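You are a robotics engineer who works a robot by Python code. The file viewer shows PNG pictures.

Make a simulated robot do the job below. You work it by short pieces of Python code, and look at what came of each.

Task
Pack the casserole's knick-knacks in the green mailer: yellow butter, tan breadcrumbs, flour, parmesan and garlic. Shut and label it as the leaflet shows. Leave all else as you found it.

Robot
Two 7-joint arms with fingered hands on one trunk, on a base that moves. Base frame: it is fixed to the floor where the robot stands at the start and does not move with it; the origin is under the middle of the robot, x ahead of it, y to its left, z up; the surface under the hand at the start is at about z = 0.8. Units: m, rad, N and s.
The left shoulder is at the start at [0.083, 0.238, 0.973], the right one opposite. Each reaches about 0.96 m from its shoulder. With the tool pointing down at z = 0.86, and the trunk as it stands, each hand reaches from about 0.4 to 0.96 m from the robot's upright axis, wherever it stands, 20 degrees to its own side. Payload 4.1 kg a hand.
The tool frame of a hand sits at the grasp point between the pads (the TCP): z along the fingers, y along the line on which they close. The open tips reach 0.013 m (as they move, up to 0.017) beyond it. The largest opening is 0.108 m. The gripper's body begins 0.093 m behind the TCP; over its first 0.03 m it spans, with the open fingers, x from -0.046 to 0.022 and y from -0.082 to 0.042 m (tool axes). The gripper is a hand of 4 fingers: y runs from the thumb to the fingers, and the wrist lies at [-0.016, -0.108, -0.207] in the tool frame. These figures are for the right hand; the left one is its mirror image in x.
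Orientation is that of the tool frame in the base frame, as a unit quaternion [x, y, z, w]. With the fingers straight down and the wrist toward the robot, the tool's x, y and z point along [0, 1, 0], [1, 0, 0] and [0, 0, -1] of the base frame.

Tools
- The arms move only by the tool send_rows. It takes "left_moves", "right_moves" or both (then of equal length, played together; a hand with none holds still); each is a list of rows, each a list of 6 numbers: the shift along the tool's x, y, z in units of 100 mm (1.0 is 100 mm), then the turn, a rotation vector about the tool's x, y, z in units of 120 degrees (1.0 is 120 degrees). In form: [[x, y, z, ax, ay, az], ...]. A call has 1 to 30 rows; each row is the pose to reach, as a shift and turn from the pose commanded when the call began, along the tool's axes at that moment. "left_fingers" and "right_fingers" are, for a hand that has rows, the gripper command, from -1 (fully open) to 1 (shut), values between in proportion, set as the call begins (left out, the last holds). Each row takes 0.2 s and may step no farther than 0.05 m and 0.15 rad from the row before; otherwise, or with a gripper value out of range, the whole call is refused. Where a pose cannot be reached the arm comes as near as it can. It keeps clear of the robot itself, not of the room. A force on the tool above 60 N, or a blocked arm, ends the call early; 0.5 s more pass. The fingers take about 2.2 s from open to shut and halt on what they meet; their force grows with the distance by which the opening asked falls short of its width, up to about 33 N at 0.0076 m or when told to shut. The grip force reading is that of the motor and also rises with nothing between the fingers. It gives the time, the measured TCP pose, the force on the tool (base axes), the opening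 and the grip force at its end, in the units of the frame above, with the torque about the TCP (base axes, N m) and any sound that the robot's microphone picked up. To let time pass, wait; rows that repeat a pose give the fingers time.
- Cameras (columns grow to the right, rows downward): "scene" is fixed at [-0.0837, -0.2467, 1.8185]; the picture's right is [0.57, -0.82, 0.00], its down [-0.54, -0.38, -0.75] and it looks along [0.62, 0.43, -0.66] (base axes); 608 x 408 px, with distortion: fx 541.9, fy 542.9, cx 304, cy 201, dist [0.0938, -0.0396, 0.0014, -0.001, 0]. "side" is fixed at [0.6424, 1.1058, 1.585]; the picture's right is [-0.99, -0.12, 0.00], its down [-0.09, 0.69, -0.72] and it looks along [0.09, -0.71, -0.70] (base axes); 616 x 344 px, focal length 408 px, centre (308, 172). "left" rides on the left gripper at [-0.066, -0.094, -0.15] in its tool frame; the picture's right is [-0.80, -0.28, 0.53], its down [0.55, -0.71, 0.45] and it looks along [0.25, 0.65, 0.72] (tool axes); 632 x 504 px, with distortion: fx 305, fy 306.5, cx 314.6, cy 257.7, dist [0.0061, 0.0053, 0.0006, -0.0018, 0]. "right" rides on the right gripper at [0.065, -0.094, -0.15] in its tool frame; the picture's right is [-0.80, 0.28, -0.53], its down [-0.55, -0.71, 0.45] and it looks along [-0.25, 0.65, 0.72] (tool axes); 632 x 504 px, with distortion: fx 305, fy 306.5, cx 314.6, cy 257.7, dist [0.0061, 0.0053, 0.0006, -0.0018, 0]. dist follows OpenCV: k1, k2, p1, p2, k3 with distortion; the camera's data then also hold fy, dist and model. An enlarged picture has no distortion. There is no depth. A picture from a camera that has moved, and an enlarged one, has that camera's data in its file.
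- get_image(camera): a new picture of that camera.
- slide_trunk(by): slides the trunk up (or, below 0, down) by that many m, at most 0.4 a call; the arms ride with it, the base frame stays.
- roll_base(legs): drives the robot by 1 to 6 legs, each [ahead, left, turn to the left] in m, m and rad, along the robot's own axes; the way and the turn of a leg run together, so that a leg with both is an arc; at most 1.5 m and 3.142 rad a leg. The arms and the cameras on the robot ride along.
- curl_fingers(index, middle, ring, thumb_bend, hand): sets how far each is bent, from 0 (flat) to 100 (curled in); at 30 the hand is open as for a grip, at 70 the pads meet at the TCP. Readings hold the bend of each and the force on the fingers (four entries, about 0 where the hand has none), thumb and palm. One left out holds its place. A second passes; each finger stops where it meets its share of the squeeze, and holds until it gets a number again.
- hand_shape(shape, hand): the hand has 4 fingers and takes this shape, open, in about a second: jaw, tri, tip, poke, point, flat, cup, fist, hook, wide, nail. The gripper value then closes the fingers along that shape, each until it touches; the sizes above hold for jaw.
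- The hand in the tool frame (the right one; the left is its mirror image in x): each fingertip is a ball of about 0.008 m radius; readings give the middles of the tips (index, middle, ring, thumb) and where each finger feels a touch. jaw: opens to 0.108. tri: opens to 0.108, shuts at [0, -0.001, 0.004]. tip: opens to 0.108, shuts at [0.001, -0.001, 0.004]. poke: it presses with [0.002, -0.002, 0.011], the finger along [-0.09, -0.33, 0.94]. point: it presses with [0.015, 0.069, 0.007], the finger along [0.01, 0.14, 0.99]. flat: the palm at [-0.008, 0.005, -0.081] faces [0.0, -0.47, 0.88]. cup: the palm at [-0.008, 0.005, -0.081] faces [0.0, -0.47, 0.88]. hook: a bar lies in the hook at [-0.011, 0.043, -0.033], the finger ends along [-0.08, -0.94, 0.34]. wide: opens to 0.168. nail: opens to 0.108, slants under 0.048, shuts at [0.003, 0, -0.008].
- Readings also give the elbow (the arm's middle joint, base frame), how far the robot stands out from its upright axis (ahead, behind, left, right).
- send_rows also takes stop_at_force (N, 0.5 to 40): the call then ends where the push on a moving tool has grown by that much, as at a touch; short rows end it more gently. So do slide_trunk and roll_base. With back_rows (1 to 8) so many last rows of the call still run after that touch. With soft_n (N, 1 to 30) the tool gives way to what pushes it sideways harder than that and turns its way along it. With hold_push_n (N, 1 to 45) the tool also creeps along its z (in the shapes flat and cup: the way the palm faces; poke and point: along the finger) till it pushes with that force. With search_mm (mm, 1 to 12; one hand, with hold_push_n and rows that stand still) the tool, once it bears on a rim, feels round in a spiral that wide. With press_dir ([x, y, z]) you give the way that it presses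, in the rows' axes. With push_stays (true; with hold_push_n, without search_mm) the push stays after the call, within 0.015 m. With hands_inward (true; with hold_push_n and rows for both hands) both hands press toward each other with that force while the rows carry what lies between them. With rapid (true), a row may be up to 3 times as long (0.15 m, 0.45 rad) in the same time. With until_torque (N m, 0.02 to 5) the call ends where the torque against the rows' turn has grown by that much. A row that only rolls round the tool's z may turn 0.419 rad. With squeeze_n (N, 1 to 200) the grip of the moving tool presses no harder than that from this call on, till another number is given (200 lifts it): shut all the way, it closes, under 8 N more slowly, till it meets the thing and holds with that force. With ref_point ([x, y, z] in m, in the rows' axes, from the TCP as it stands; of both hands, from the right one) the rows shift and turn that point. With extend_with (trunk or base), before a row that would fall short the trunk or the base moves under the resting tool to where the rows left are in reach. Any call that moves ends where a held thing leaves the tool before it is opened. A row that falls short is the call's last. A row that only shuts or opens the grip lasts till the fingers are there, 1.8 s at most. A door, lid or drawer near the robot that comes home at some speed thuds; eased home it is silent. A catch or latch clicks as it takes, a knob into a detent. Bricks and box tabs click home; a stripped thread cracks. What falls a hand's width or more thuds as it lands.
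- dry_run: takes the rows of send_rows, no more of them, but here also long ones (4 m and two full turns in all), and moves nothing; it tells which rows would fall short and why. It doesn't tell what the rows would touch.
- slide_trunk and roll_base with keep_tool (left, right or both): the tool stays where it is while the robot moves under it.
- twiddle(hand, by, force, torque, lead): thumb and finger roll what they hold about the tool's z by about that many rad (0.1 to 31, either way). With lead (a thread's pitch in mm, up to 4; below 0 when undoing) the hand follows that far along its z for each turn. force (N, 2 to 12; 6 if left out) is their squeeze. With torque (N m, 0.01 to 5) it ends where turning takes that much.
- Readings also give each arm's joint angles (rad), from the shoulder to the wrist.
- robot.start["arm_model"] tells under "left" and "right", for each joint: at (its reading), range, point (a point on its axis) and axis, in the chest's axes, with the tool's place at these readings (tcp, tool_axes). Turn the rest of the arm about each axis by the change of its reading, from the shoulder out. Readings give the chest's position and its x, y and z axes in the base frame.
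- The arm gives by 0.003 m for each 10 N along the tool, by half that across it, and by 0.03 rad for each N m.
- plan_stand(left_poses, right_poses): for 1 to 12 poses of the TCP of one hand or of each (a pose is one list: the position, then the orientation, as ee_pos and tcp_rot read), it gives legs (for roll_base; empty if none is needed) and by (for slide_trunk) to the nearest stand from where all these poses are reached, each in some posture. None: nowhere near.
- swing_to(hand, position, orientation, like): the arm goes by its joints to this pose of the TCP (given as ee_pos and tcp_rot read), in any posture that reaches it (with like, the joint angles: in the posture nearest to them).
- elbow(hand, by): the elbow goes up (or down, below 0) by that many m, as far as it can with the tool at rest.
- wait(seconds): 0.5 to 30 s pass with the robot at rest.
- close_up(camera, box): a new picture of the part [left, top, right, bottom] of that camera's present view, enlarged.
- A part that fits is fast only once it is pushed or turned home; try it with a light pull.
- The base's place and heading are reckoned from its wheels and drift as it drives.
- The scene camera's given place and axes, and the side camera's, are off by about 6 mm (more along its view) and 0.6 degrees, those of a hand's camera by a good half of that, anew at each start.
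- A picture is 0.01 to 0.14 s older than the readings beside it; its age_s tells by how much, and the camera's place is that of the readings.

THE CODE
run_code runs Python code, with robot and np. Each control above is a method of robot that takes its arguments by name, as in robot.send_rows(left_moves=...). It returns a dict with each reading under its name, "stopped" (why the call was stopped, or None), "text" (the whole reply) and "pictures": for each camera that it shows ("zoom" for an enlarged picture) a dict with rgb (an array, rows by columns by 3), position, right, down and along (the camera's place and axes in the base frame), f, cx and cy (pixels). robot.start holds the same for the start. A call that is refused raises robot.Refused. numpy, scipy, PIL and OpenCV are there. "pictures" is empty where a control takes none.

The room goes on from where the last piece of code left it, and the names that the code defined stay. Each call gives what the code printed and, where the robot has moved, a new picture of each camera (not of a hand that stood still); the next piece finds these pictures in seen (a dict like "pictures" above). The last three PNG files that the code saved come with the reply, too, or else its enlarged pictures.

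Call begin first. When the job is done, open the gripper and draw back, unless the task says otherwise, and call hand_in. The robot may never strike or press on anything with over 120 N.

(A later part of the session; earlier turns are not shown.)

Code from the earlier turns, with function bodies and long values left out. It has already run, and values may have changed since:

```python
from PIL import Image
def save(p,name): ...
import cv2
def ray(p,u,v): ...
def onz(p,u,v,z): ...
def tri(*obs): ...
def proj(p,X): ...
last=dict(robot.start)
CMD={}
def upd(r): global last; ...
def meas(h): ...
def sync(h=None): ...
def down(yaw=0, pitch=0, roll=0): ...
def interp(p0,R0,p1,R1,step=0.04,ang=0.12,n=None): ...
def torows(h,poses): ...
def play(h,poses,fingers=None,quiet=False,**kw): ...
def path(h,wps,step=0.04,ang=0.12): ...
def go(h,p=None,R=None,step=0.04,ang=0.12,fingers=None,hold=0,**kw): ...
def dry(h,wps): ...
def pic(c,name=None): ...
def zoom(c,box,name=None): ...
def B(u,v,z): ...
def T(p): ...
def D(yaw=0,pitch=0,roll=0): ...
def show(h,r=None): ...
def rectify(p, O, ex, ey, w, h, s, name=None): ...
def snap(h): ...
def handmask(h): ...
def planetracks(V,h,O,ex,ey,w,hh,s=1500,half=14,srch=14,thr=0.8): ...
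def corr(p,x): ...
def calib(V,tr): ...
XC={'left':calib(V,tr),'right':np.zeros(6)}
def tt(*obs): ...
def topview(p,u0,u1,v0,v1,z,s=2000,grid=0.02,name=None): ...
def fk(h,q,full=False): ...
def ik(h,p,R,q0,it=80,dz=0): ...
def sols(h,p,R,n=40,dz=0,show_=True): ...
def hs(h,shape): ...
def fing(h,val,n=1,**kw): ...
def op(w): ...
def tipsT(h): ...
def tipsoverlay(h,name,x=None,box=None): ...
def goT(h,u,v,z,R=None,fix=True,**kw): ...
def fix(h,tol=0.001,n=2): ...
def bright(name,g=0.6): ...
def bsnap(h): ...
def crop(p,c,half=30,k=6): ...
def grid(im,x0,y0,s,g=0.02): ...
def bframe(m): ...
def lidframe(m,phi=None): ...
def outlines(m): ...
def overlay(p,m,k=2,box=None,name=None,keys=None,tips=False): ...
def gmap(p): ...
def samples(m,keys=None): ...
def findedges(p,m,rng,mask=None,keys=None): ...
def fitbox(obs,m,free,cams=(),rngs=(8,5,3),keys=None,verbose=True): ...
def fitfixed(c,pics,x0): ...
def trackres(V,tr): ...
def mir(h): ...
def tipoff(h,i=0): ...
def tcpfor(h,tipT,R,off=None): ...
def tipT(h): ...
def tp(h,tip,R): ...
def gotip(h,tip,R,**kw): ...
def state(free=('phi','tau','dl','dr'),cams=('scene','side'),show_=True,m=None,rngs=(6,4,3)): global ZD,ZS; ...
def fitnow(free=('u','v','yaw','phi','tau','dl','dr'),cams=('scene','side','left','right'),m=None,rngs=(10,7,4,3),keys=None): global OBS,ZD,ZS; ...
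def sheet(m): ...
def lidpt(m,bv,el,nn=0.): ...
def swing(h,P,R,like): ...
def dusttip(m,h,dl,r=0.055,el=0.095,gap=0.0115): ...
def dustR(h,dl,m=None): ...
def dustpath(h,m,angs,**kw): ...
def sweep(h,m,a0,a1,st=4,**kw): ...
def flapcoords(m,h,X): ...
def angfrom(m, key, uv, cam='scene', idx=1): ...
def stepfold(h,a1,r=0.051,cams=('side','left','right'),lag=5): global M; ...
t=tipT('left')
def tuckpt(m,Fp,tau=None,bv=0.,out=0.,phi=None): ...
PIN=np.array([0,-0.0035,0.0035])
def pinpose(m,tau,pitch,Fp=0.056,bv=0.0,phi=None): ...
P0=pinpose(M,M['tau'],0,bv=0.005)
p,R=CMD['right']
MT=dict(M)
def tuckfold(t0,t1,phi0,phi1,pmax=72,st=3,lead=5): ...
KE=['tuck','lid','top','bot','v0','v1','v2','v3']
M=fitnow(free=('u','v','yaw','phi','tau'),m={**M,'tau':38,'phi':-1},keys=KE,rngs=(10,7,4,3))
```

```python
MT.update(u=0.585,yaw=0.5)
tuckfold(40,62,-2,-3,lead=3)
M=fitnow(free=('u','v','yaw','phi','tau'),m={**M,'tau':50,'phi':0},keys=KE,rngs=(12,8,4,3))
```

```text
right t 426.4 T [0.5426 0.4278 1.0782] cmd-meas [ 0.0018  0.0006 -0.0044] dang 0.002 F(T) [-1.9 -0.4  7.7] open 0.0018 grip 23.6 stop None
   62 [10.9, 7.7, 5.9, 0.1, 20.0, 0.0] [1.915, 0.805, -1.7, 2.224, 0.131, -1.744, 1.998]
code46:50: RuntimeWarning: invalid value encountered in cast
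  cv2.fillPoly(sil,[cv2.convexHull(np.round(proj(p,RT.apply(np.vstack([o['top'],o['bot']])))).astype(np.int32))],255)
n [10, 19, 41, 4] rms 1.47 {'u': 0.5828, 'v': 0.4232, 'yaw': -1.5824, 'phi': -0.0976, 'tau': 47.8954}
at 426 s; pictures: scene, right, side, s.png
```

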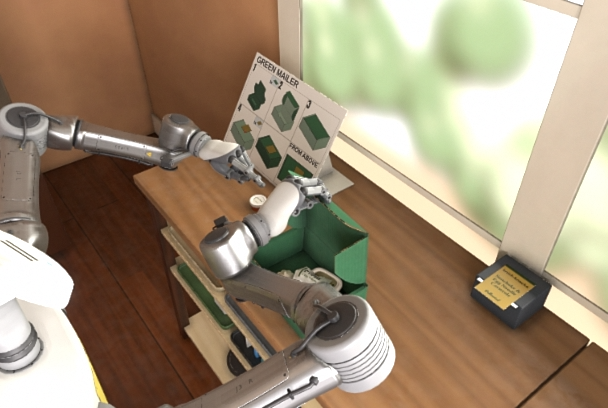

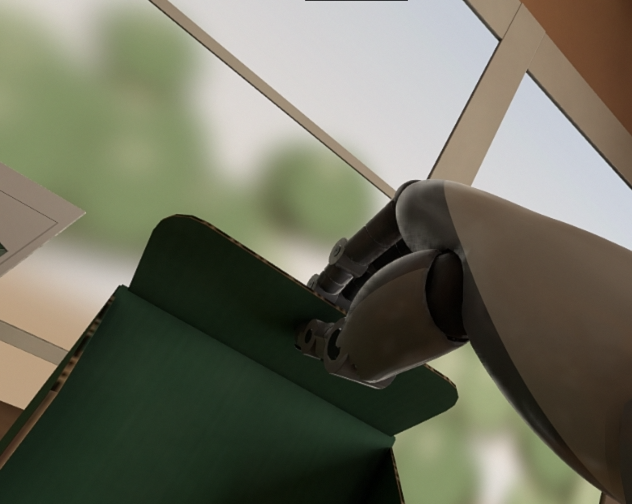

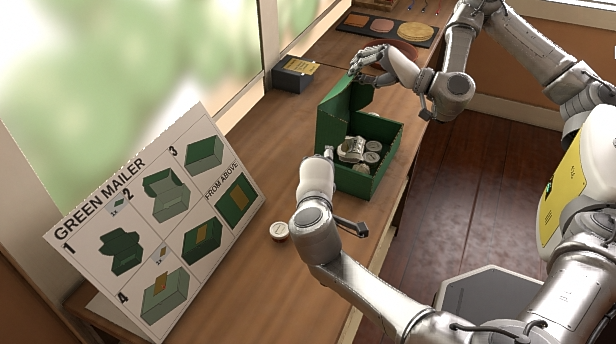

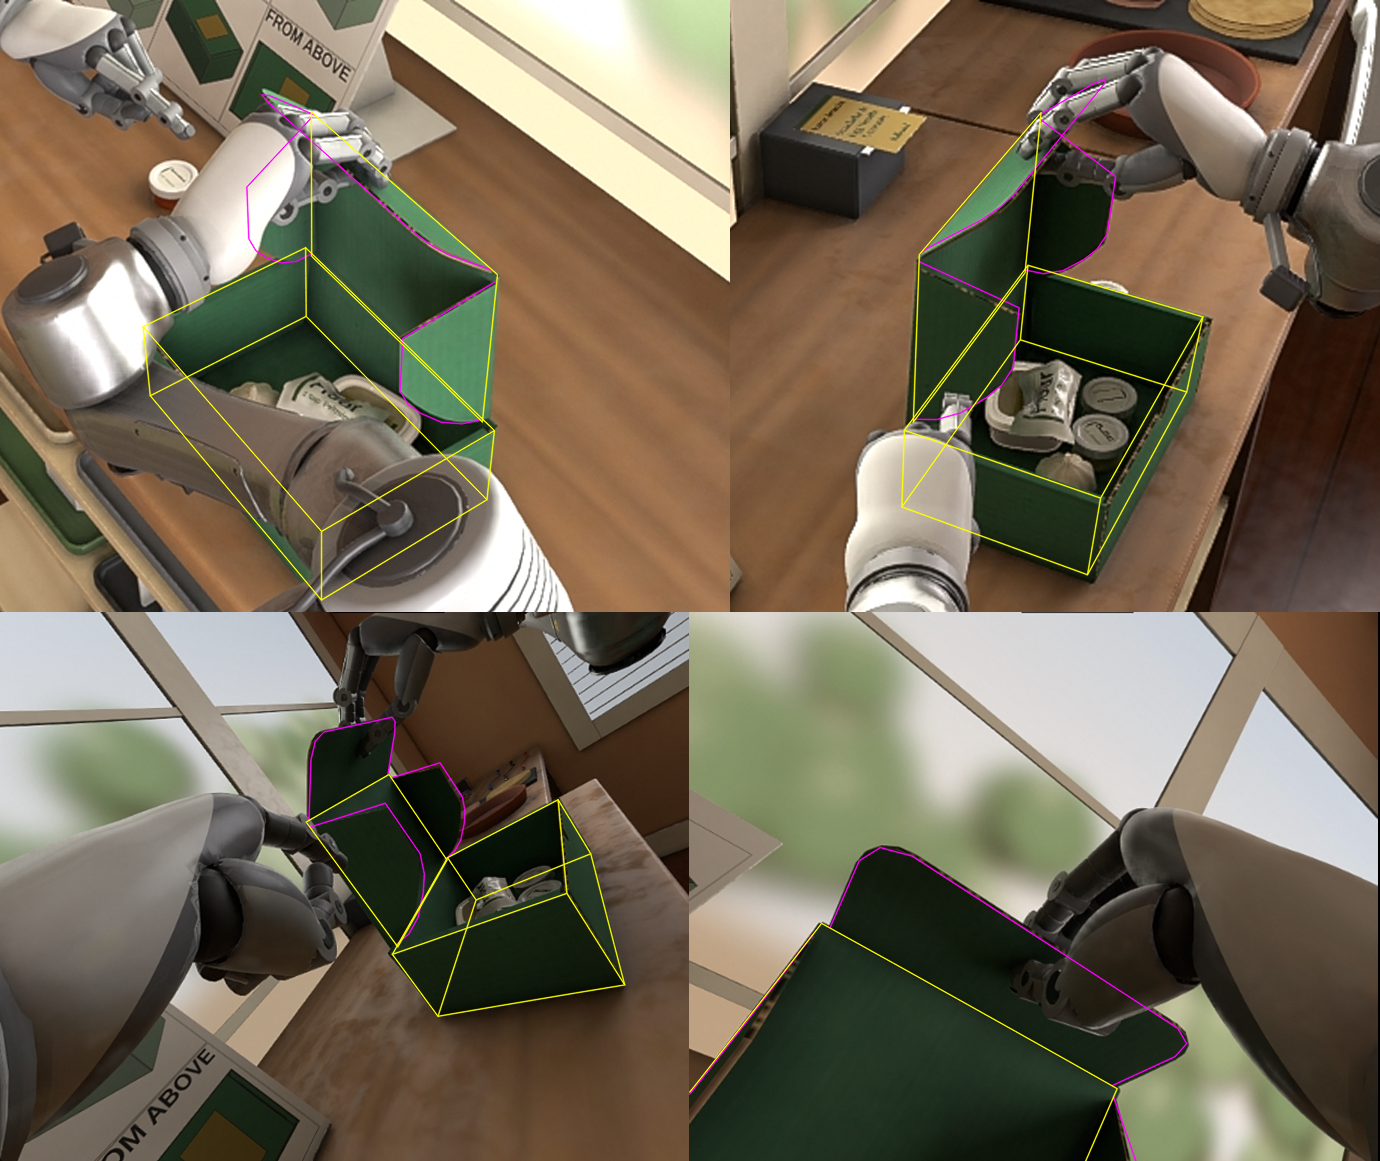

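```python
MT.update(u=0.583,yaw=-0.5)
tuckfold(62,86,-3,-3,lead=0,pmax=68)
M=fitnow(free=('u','v','yaw','phi','tau'),m={**M,'tau':76,'phi':0},keys=KE,rngs=(12,8,4,3),cams=('scene','side','left'))
tuckfold(86,106,-3,-2,lead=0,pmax=70)
M=fitnow(free=('u','v','yaw','phi','tau'),m={**M,'tau':98},keys=KE,rngs=(12,8,4,3),cams=('scene','side','left'))
```

```text
right t 428.9 T [0.5318 0.4291 1.054 ] cmd-meas [ 0.002   0.0001 -0.0022] dang 0.004 F(T) [-1.   1.2  5.8] open 0.0001 grip 23.9 stop None
   86 [10.6, 8.0, 4.7, 0.1, 18.0, 0.1] [1.878, 0.749, -1.784, 2.232, -0.017, -1.868, 2.044]
n [13, 25, 34] rms 1.37 {'u': 0.584, 'v': 0.4229, 'yaw': -2.2238, 'phi': -0.3528, 'tau': 77.8745}
right t 431.2 T [0.5275 0.4295 1.0384] cmd-meas [ 0.0042 -0.0002 -0.0069] dang 0.018 F(T) [-0.5  0.  12.7] open 0.002 grip 24.0 stop None
   106 [14.1, 14.9, 5.1, 0.1, 21.2, 0.0] [1.85, 0.717, -1.838, 2.222, -0.106, -1.92, 2.075]
n [17, 25, 36] rms 1.42 {'u': 0.5839, 'v': 0.4234, 'yaw': -2.0749, 'phi': 0.0769, 'tau': 94.7525}
at 431 s; pictures: scene, right, side, s.png
```

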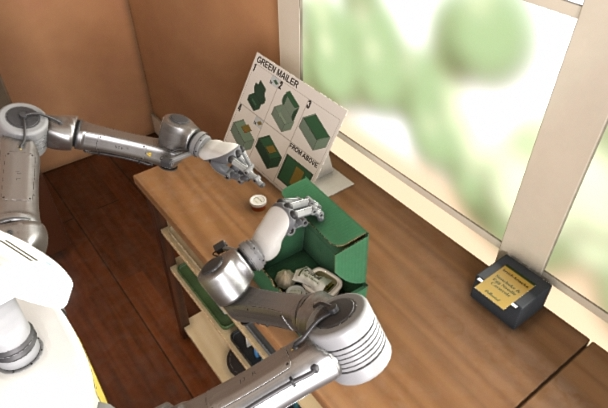

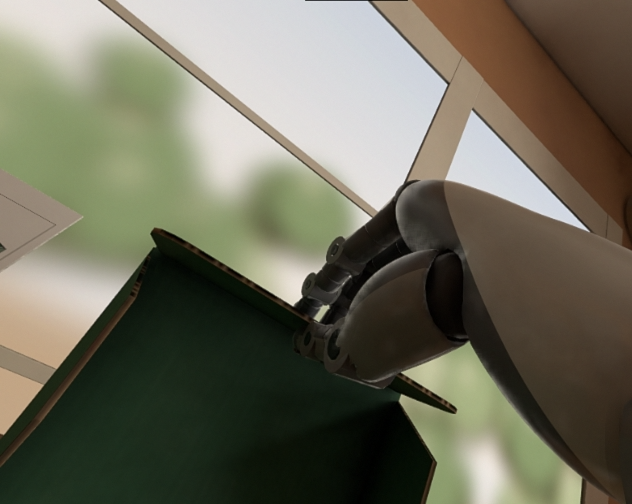

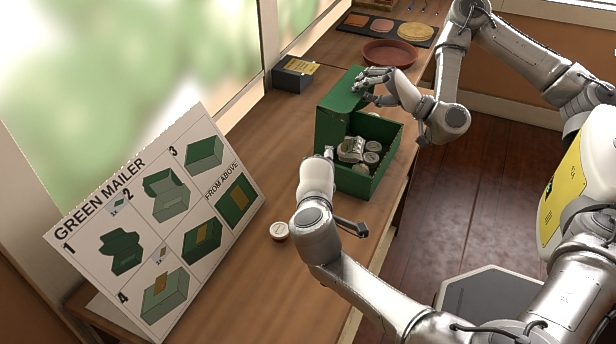

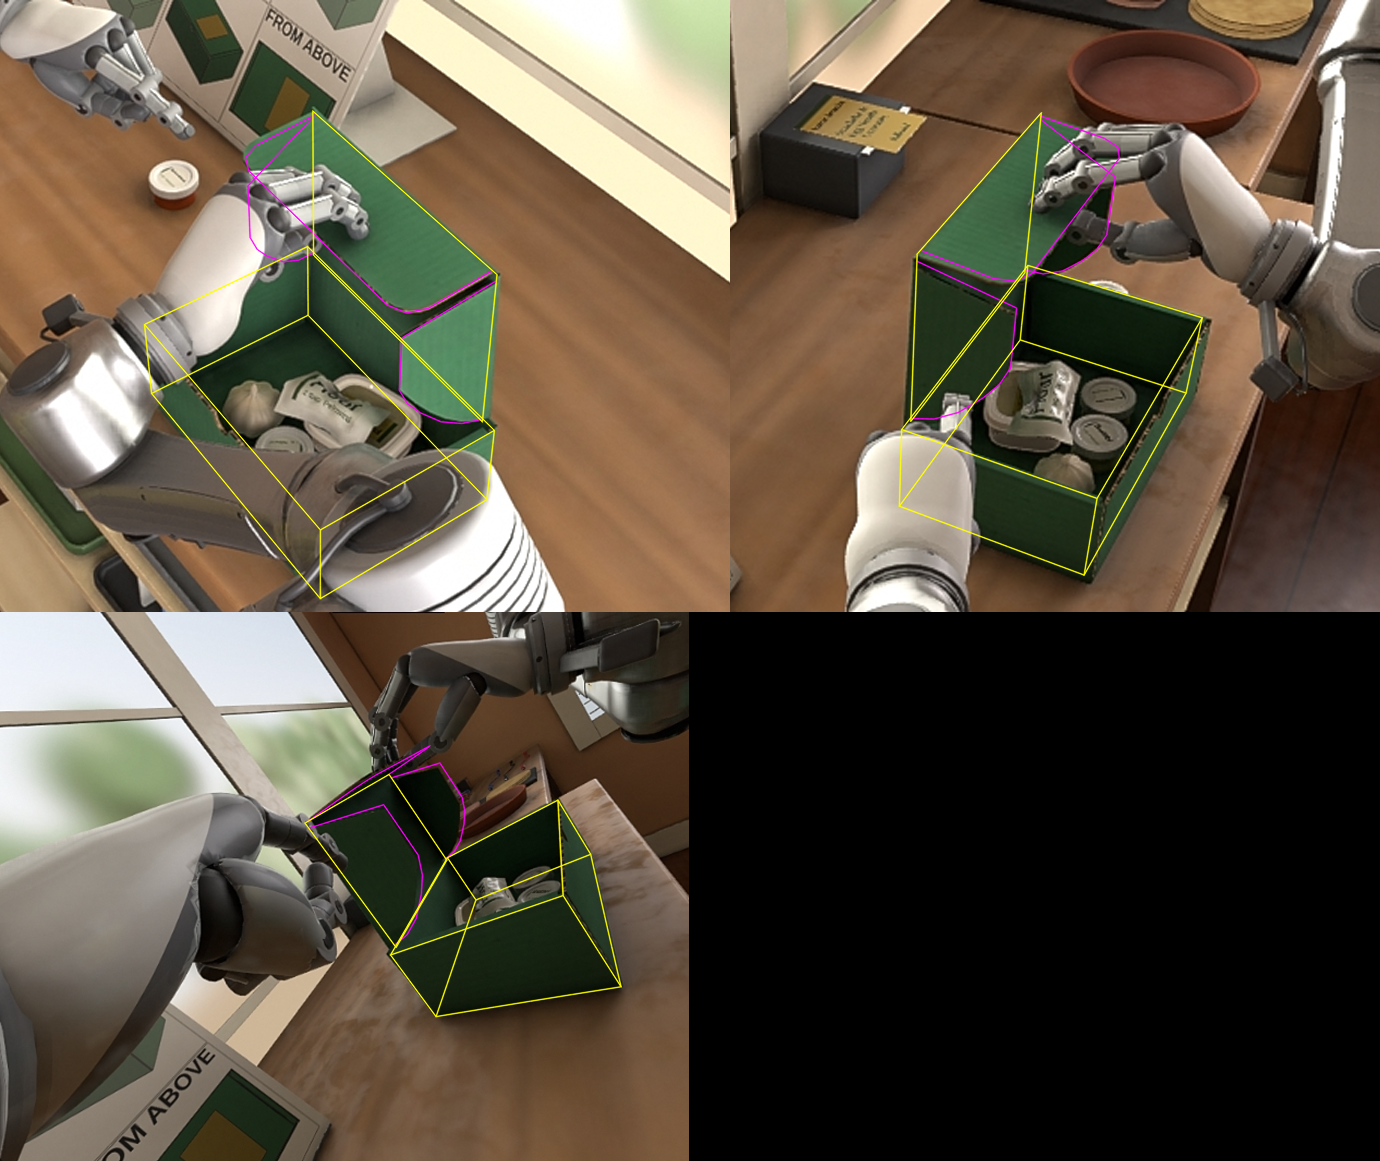

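```python
r=upd(robot.curl_fingers(thumb_bend=48,hand='right')); show('right',r); print(r['right_fingertips'],r['right_finger forces'],r['right_bend'])
M=fitnow(free=('u','v','yaw','phi','tau'),m={**M,'tau':100},keys=KE,rngs=(10,7,4,3),cams=('scene','side','left'))
def tuckcoords(m,X):
    O,e,n,b=lidframe(m); d=X-(O+e*m['L']); x,y=d@e,d@n
    return round(np.hypot(x,y),4),round(np.degrees(np.arctan2(y,x)),1),round(d@b,4)
print([tuckcoords(M,t) for t in tipsT('right')])
```

```text
right t 432.5 T [0.5291 0.4295 1.0343] cmd-meas [ 0.0025 -0.0003 -0.0028] dang 0.009 F(T) [-1.2 -0.6  2.9] open 0.0304 grip 1.4 stop None
[[0.0092, 0.0059, 0.0036], [-0.0113, 0.0083, 0.0022], [-0.0274, 0.0059, -0.0011], [-0.004, -0.0372, 0.0029]] [2.1, 0.4, 0.4, 0.0, 0.0, 0.1] [70.0, 70.0, 71.0, 55.0]
n [16, 26, 37] rms 1.76 {'u': 0.5838, 'v': 0.4234, 'yaw': -2.0159, 'phi': -1.0, 'tau': 125.6702}
[(np.float64(0.0525), np.float64(91.5), np.float64(0.0135)), (np.float64(0.0523), np.float64(88.7), np.float64(-0.007)), (np.float64(0.0557), np.float64(90.0), np.float64(-0.0232)), (np.float64(0.0789), np.float64(122.1), np.float64(0.0))]
at 432 s; pictures: scene, right, side, s.png
```

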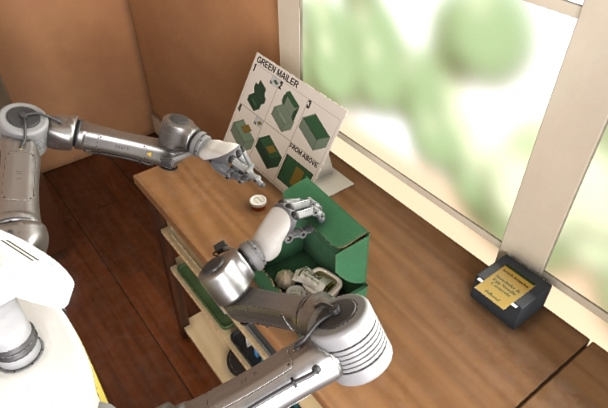

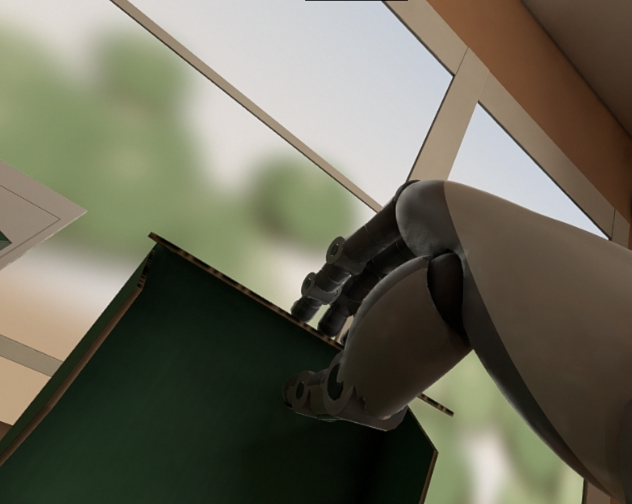

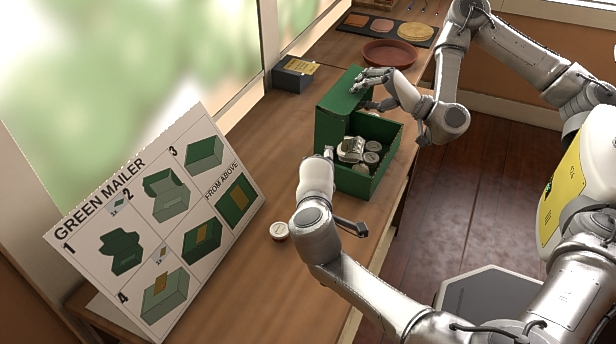

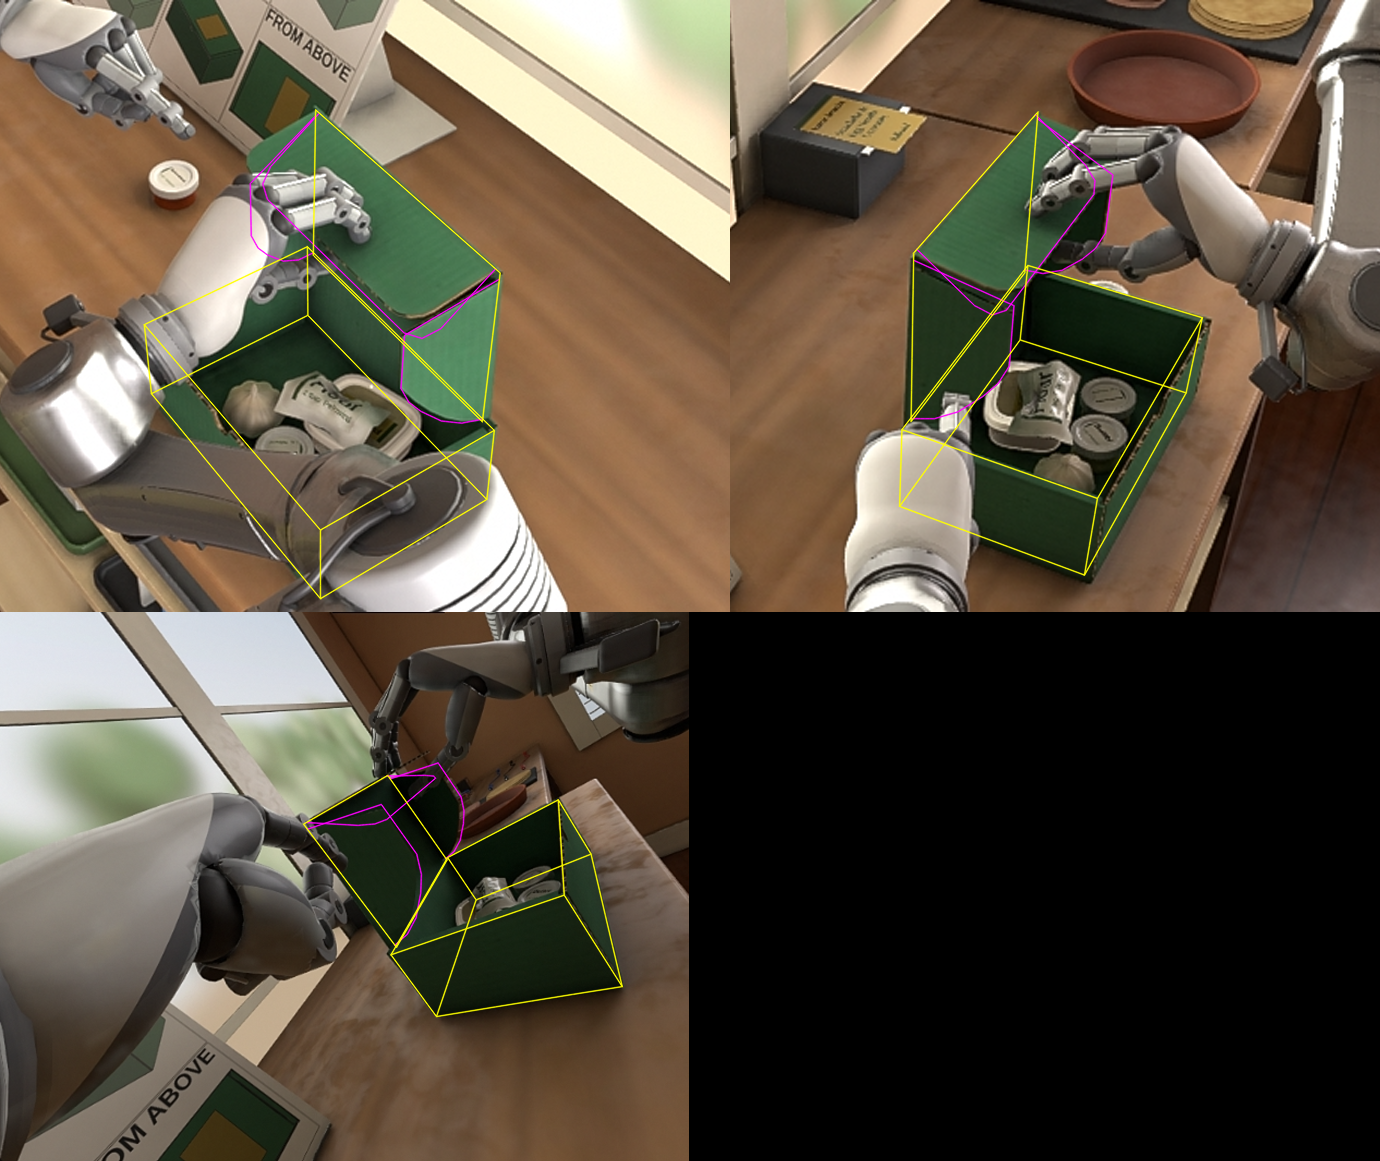

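```python
M['tau']=102; MT=dict(M)
FT=np.mean(np.array(last['right_fingertips'])[:2],0); print(FT)
def presspose(m,tau,pitch,Fp=0.0525,bv=0.003,phi=None):
    R=D(m['yaw'],pitch,0); return (B(*tuckpt(m,Fp,tau,bv,0.011,phi))-R.apply(FT),R)
for t in (106,110,114,118,122,126,130):
    pit=np.interp(t,[102,122],[69,62])
    ps=path('right',[presspose(MT,t,pit)],step=0.003,ang=0.03); r=play('right',ps+[ps[-1]]*2,quiet=True)
    f=sum(last['right_finger forces'][:3]); print(t,T(last['right_wrist_force']).round(1),last['right_finger forces'],tuckcoords(MT,tipsT('right')[0]))
    if f>7: break
M=fitnow(free=('u','v','yaw','phi'),m={**M,'tau':t-2},keys=['lid','top','bot','v0','v1','v2','v3'],rngs=(7,4,3),cams=('scene','side','left'))
```

```text
[-0.001   0.0071  0.0029]
106 [-0.7 -1.6  2.8] [2.0, 0.8, 0.4, 0.0, 0.0, 0.0] (np.float64(0.0533), np.float64(94.2), np.float64(0.015))
110 [-1.1 -0.7  4.2] [1.7, 1.3, 0.2, 0.0, 0.0, 0.0] (np.float64(0.052), np.float64(97.2), np.float64(0.0139))
114 [-0.6 -1.1  4. ] [1.5, 2.1, 0.0, 0.1, 0.0, 0.0] (np.float64(0.0519), np.float64(101.3), np.float64(0.0139))
118 [-1.1  0.6  3.4] [1.0, 2.8, 0.0, 0.0, 0.0, 0.0] (np.float64(0.0519), np.float64(103.7), np.float64(0.0143))
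122 [-0.7  0.1  5.6] [1.5, 4.9, 0.0, 0.0, 0.0, 0.0] (np.float64(0.0519), np.float64(107.7), np.float64(0.0153))
126 [-2.5 -0.3 10.8] [2.2, 7.7, 0.1, 0.1, 0.0, 0.1] (np.float64(0.0513), np.float64(107.7), np.float64(0.0145))
n [14, 23, 33] rms 1.28 {'u': 0.584, 'v': 0.423, 'yaw': -2.1088, 'phi': -1.0645}
at 439 s; pictures: scene, right, side, s.png
```

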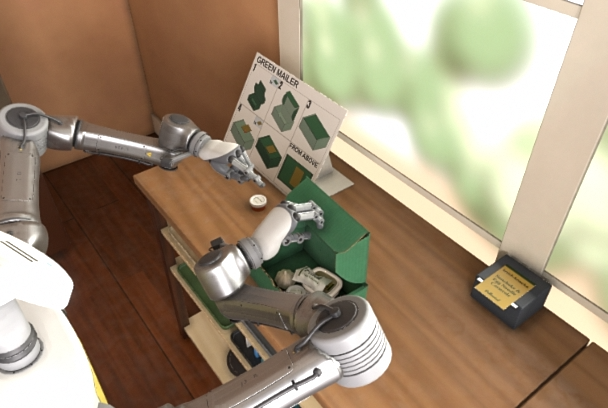

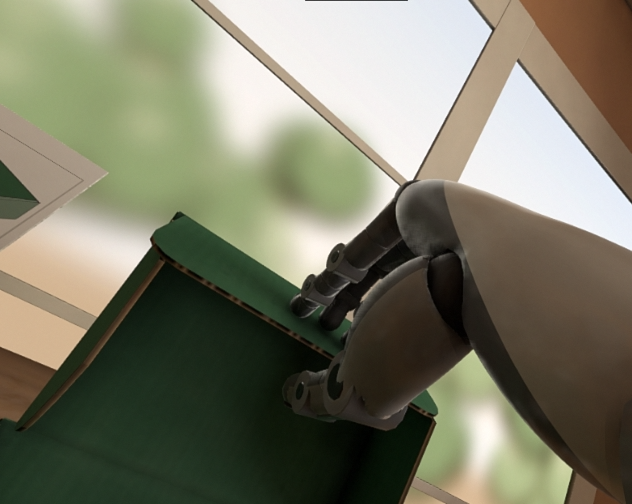

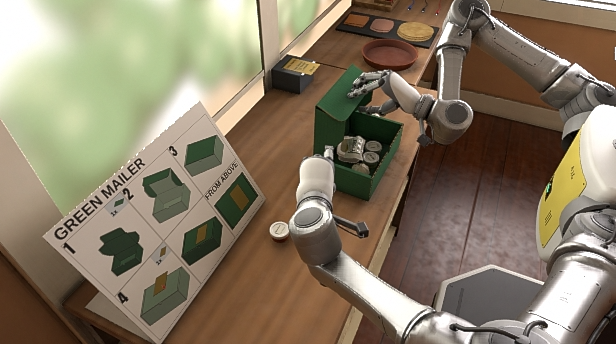

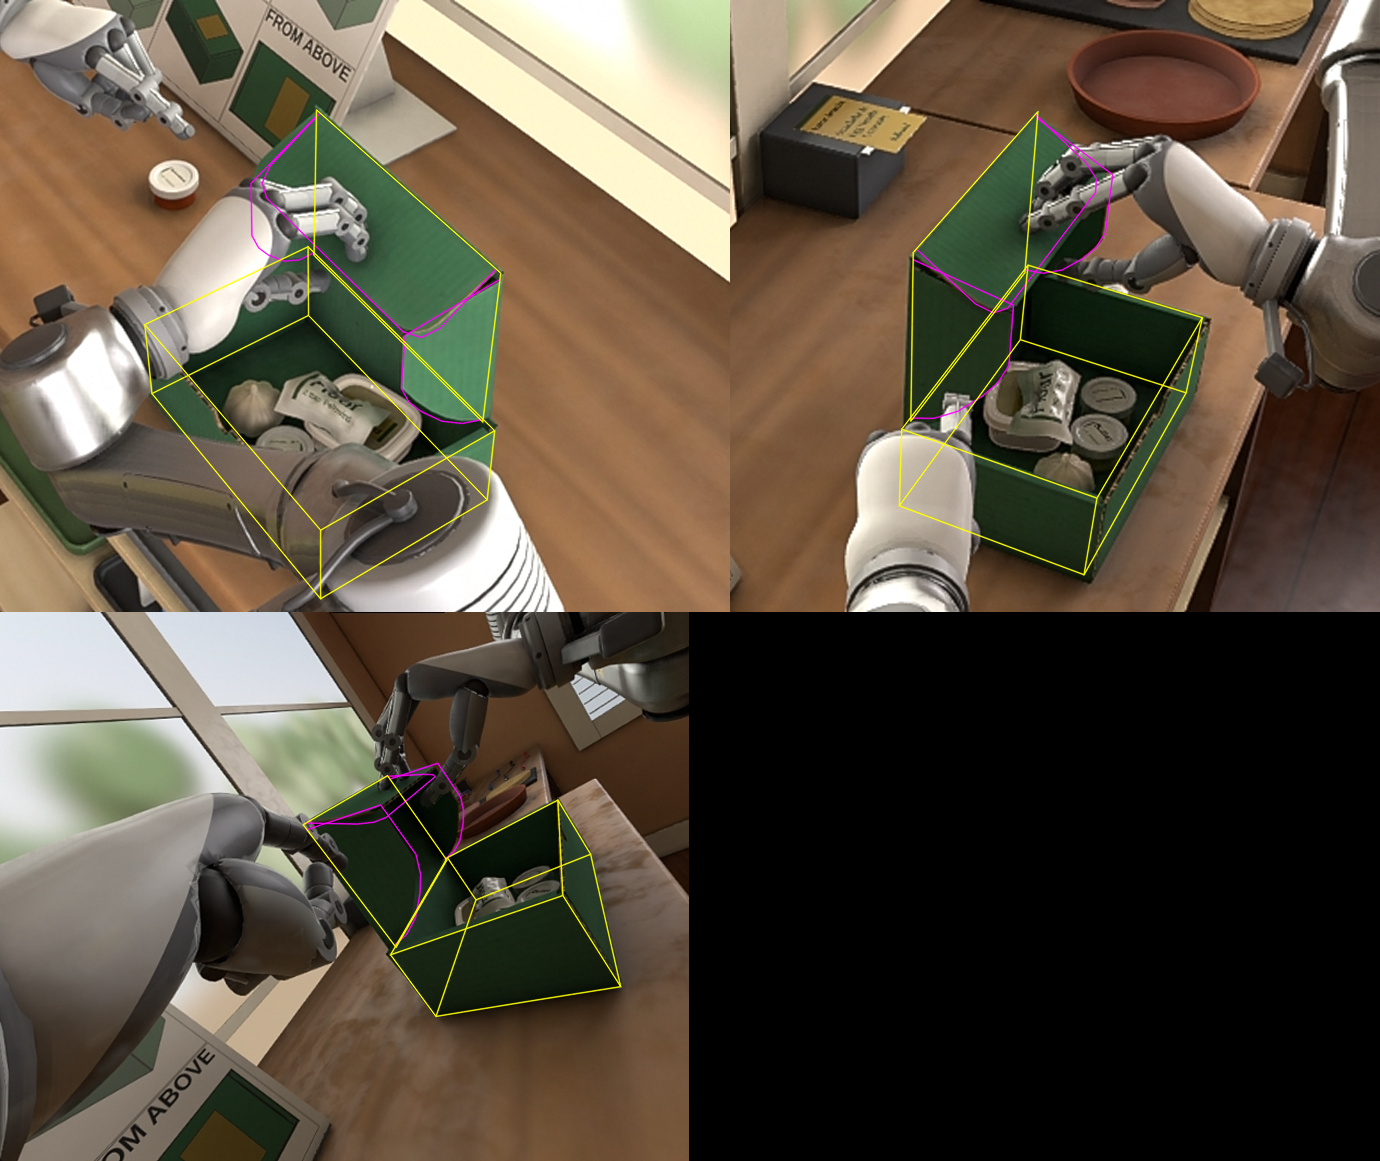

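```python
play('right',[presspose(MT,122,62)]*2); upd(robot.wait(seconds=4)); print(last['right_finger forces'])
for t0,t1 in((122,100),(100,85),(85,70)):
    ps=path('right',[presspose(MT,t,62) for t in np.linspace(t0,t1,6)[1:]],step=0.005,ang=0.03); r=play('right',ps+[ps[-1]],quiet=True)
    print(t1,last['right_finger forces'],tuckcoords(MT,tipsT('right')[0]),tuckcoords(MT,tipsT('right')[3]))
```

```text
right t 439.6 T [0.5284 0.4308 1.0173] cmd-meas [ 0.0017 -0.0014 -0.0007] dang 0.002 F(T) [-0.8  0.4  3.1] open 0.0366 grip 2.1 stop None
[1.6, 1.1, 0.1, 0.1, 0.0, 0.0]
100 [0.3, 0.0, 0.3, 0.1, 0.0, 0.0] (np.float64(0.0526), np.float64(88.8), np.float64(0.0121)) (np.float64(0.0854), np.float64(117.2), np.float64(-0.0007))
85 [0.1, 0.0, 0.0, 0.0, 0.1, 0.0] (np.float64(0.0517), np.float64(72.6), np.float64(0.0139)) (np.float64(0.0774), np.float64(109.1), np.float64(0.001))
70 [0.0, 0.0, 0.0, 0.0, 0.0, 0.1] (np.float64(0.0504), np.float64(56.0), np.float64(0.0122)) (np.float64(0.0668), np.float64(100.9), np.float64(-0.0008))
at 448 s; pictures: scene, right, side
```

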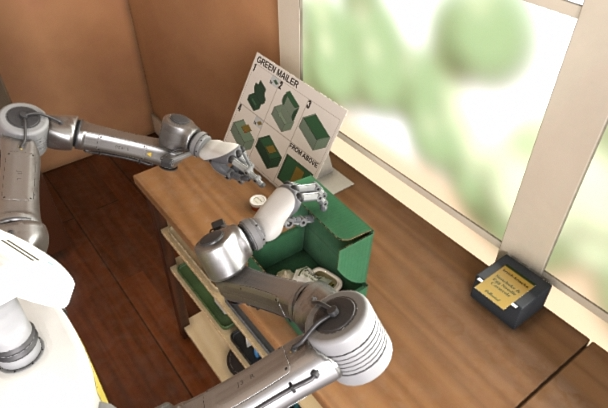

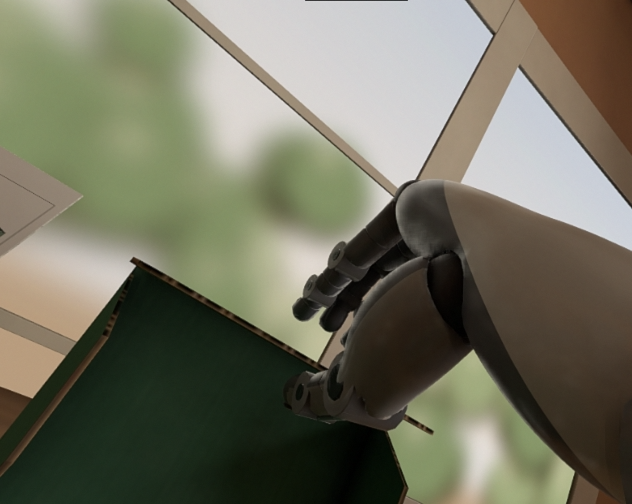

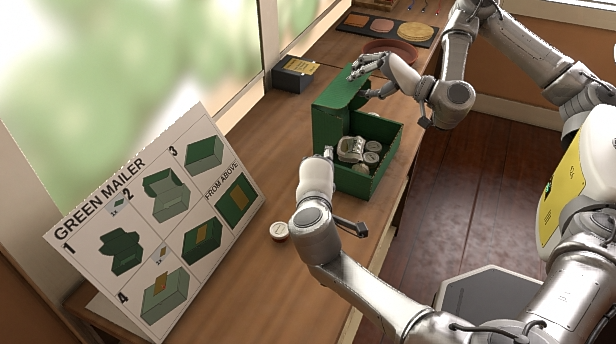

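```python
p,R=CMD['right']
dry('right',[(p+B(-0.045,0,-0.003),R),(B(0.47,0.3,1.12),D(25,40)),(B(0.46,0.12,1.08),D(50,25))])
go('right',p+B(-0.045,0,-0.003),R,step=0.008)
go('right',B(0.47,0.3,1.12),D(25,40),step=0.03)
go('right',B(0.46,0.12,1.08),D(50,25),step=0.03); print(last['right_joint angles'])
M=fitnow(free=('u','v','yaw','phi'),m={**M,'tau':90,'phi':-5},keys=['lid','top','bot','v0','v1','v2','v3'],rngs=(9,6,3))
```

```text
every row is in reach
right fingertips at the last pose, as now bent (base frame): [[0.478, -0.013, 1.078], [0.49, -0.028, 1.081], [0.491, -0.047, 1.082], [0.448, -0.046, 1.06]]
right t 449.7 T [0.4883 0.4294 1.0611] cmd-meas [ 0.0024 -0.0003 -0.0008] dang 0.004 F(T) [ 0.5 -0.6  0.1] open 0.0333 grip 0.0 stop None
right t 451.5 T [0.4704 0.2995 1.1186] cmd-meas [-0.0004  0.0005  0.0014] dang 0.005 F(T) [-0.8 -0.1  0. ] open 0.0333 grip 0.2 stop None
right t 454.1 T [0.4584 0.122  1.0783] cmd-meas [ 0.0016 -0.002   0.0017] dang 0.008 F(T) [ 0.1 -0.6  0.7] open 0.0333 grip 0.1 stop None
[1.951, 1.805, -1.447, 2.025, 2.344, -0.77, -0.272]
n [36, 22, 29, 37] rms 1.04 {'u': 0.5845, 'v': 0.4254, 'yaw': -2.1, 'phi': -5.5238}
at 454 s; pictures: scene, right, side, s.png
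```

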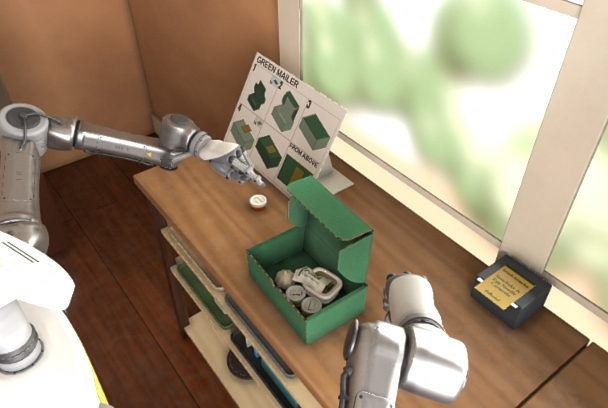

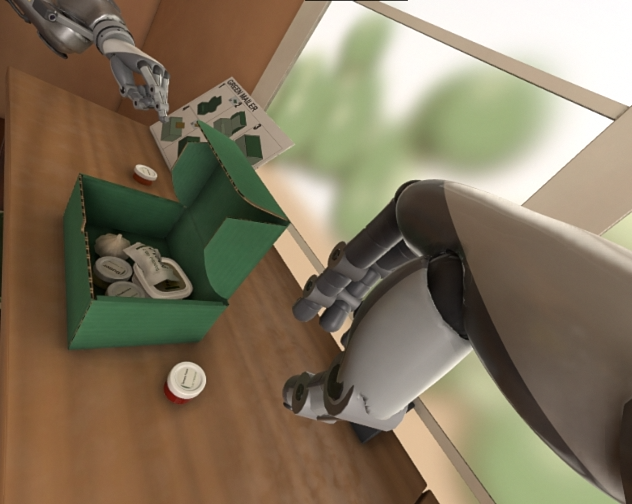

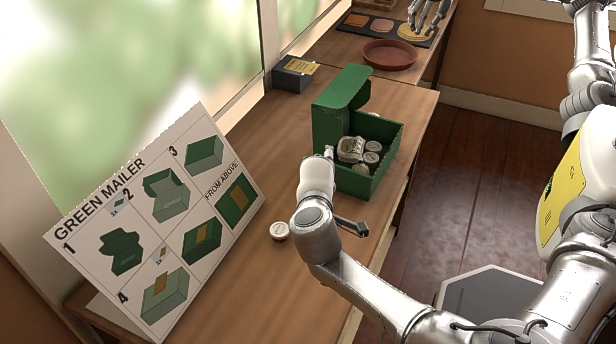

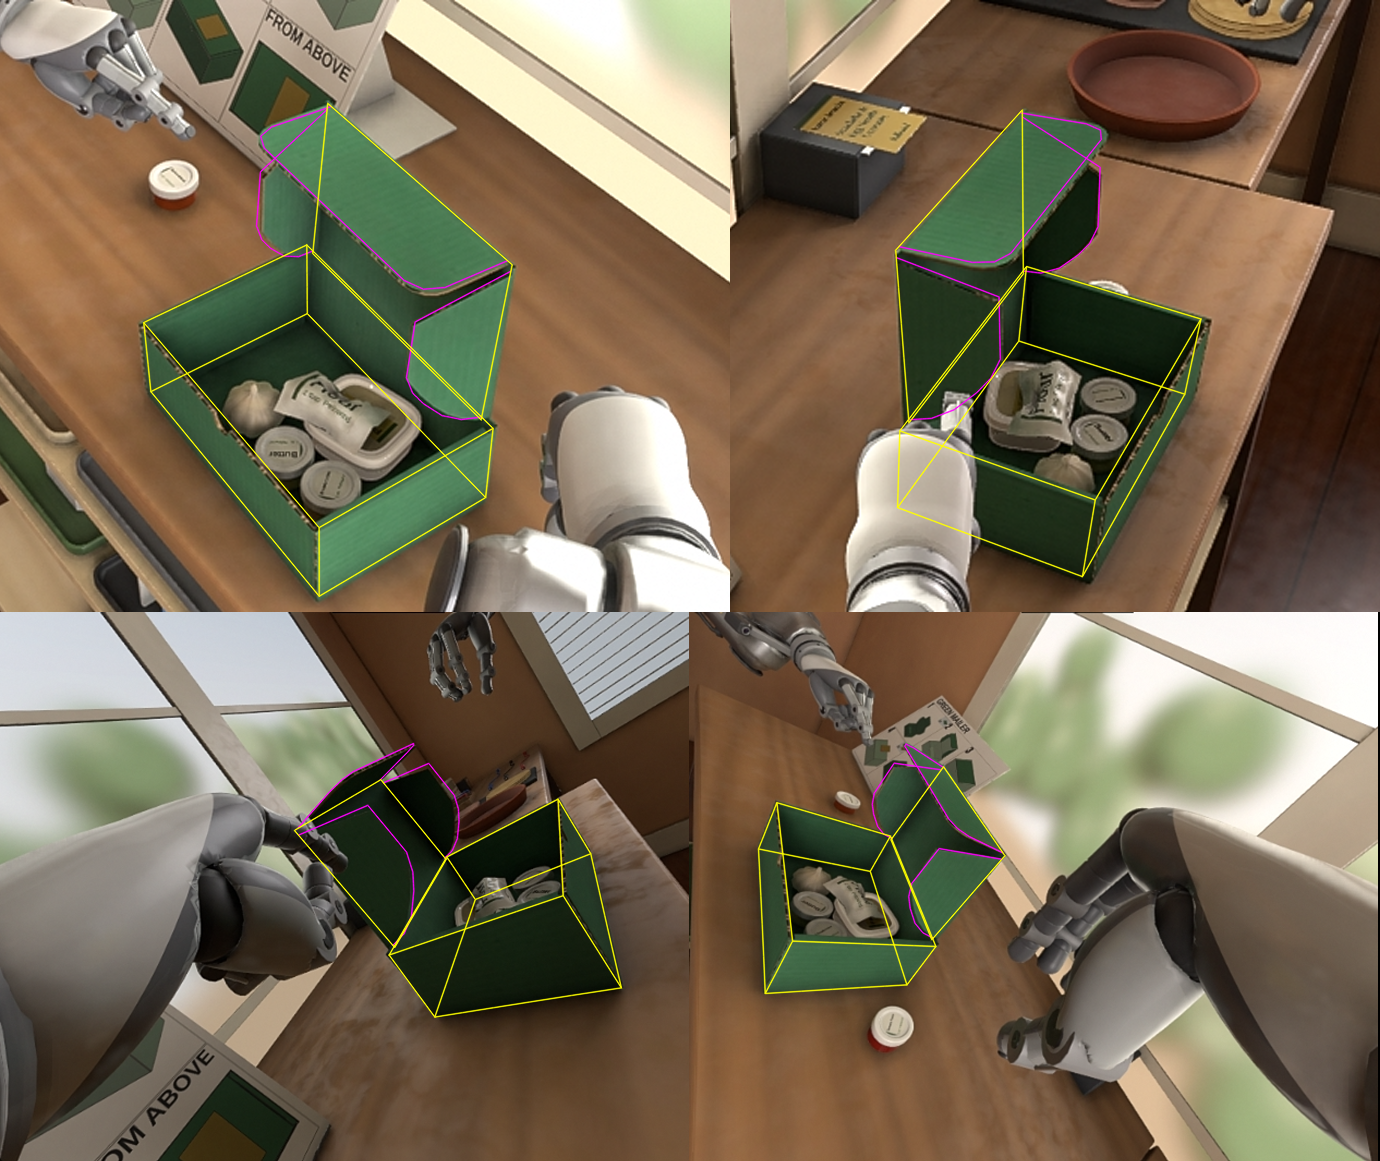

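```python
def tv_box(p,z,name):
    u0,u1,v0,v1,s=0.40,0.62,0.27,0.58,2800
    im=topview(p,u0,u1,v0,v1,z,s); im=((im/255.)**0.7*255).astype(np.uint8).copy()
    O,a,b,c=bframe(M)
    for ww,a0,a1,col in((0.114,0.0,0.156,(255,255,0)),(0.093,0.0,0.14,(255,0,255))):
        P=np.array([O+b*ww+a*a0,O+b*ww+a*a1,O-b*ww+a*a1,O-b*ww+a*a0])
        cv2.polylines(im,[np.c_[(v1-P[:,1])*s,(u1-P[:,0])*s].astype(np.int32)],True,col,1)
    Image.fromarray(im).save(name)
tv_box(corr(ZS,XC['scene']),0.828,'a.png')
zr=zoom('right',[40,150,260,360],'c.png')
tv_box(corr(zr,XC['right']),0.828,'b.png')
```

```text
at 454 s; pictures: a.png, c.png, b.png
```

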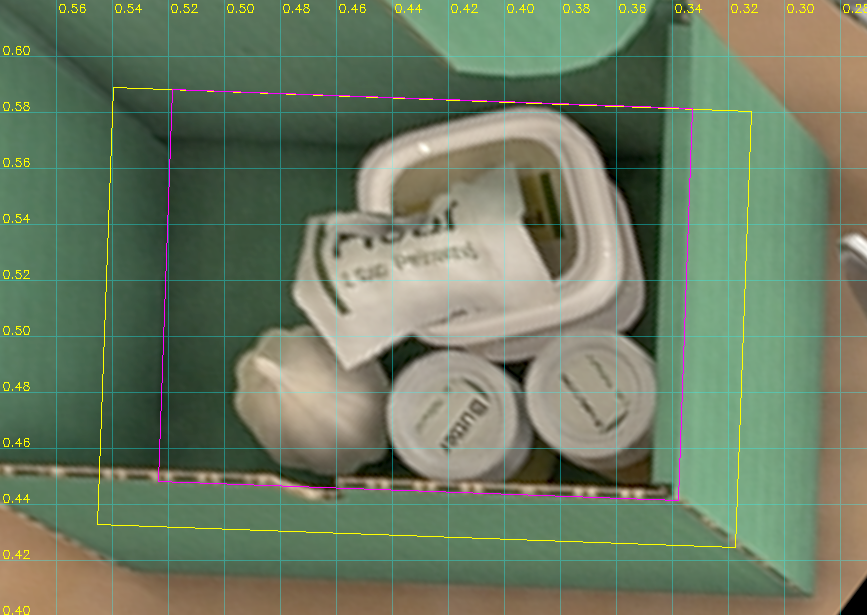

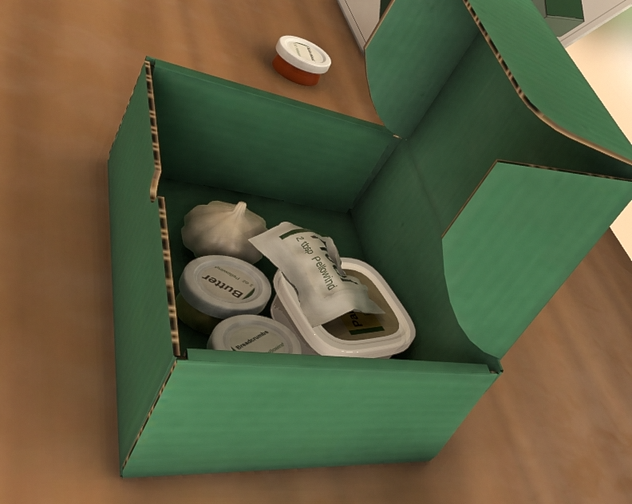

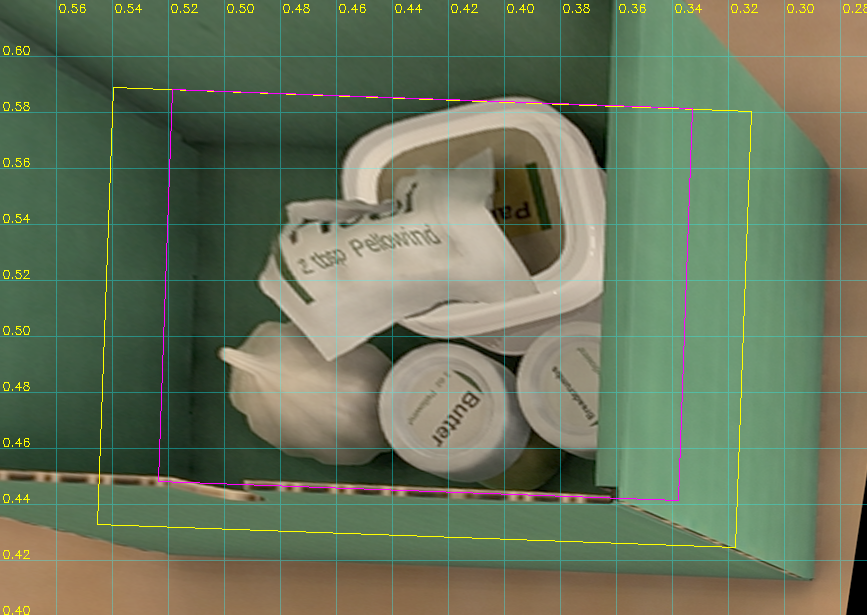

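```python
hs('right','jaw'); fing('right',op(0.05),6,squeeze_n=24)
TPS=np.array(last['right_fingertips']); FA=TPS[:2].mean(0); TB=TPS[3]
def wedge(m,phi,tau,pitch,bv=0.004,gA=0.011,gB=0.011,info=False):
    R=D(m['yaw'],pitch,0); O,e,n,b=lidframe(m,phi); t=np.radians(tau)
    g=e*np.cos(t)+n*np.sin(t); o=e*np.sin(t)-n*np.cos(t); C=O+e*m['L']
    a=T(R.apply(FA)); bb=T(R.apply(TB))
    X=np.linalg.solve(np.array([-n,o,b]),np.array([gA-(-n)@(a-C),gB-o@(bb-C),bv+b@C]))
    if info: print('phi',phi,'s %.3f Fp %.3f'%((C-X-a)@e,(X+bb-C)@g),'tcp',X)
    return B(*X),R
def wp(phi): return float(np.interp(phi,[-6,20,60,70],[-22,-6,28,33]))
M['tau']=91; MW=dict(M)
for ph,ta in((-5.5,88),(0,105),(20,108),(45,110),(58,113),(66,113)): wedge(MW,ph,ta,wp(ph),info=True)
P0,R0w=wedge(MW,-5.5,88,wp(-5.5),gA=0.015,gB=0.013)
dry('right',[(B(0.52,0.3,1.15),D(20,0)),(P0+[0,0,0.07],R0w),(P0,R0w)]+[wedge(MW,ph,110,wp(ph)) for ph in(0,20,40,58,66)])
```

```text
jaw [[0.0083, 0.0289, 0.0048], [-0.0103, 0.0332, 0.0036], [-0.0266, 0.0286, 0.0019], [-0.005, -0.0446, 0.0029]] [54.0, 52.0, 55.0, 49.0]
right t 457.0 T [0.4587 0.122  1.0786] cmd-meas [ 0.0013 -0.002   0.0014] dang 0.008 F(T) [ 0.2 -0.2 -0.6] open 0.0497 grip 0.1 stop None
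  tips [[0.0084, 0.0328, 0.0039], [-0.0103, 0.0317, 0.0036], [-0.0271, 0.0341, 0.0008], [-0.0032, -0.0327, 0.0028]] bend [51.0, 52.0, 51.0, 51.0] ff [0.1, 0.1, 0.0, 0.0, 0.0, 0.0]
phi -5.5 s 0.006 Fp 0.052 tcp [0.5813 0.4296 1.0466]
phi 0 s 0.023 Fp 0.049 tcp [0.5662 0.4301 1.0294]
phi 20 s 0.033 Fp 0.046 tcp [0.5217 0.4317 1.0096]
phi 45 s 0.038 Fp 0.044 tcp [0.4775 0.4334 0.97  ]
phi 58 s 0.042 Fp 0.043 tcp [0.4638 0.4339 0.9427]
phi 66 s 0.044 Fp 0.041 tcp [0.458  0.4341 0.9261]
every row is in reach
right fingertips at the last pose, as now bent (base frame): [[0.597, 0.272, 0.941], [0.59, 0.256, 0.94], [0.584, 0.24, 0.944], [0.54, 0.282, 0.908]]
at 457 s; pictures: scene, right, side
```

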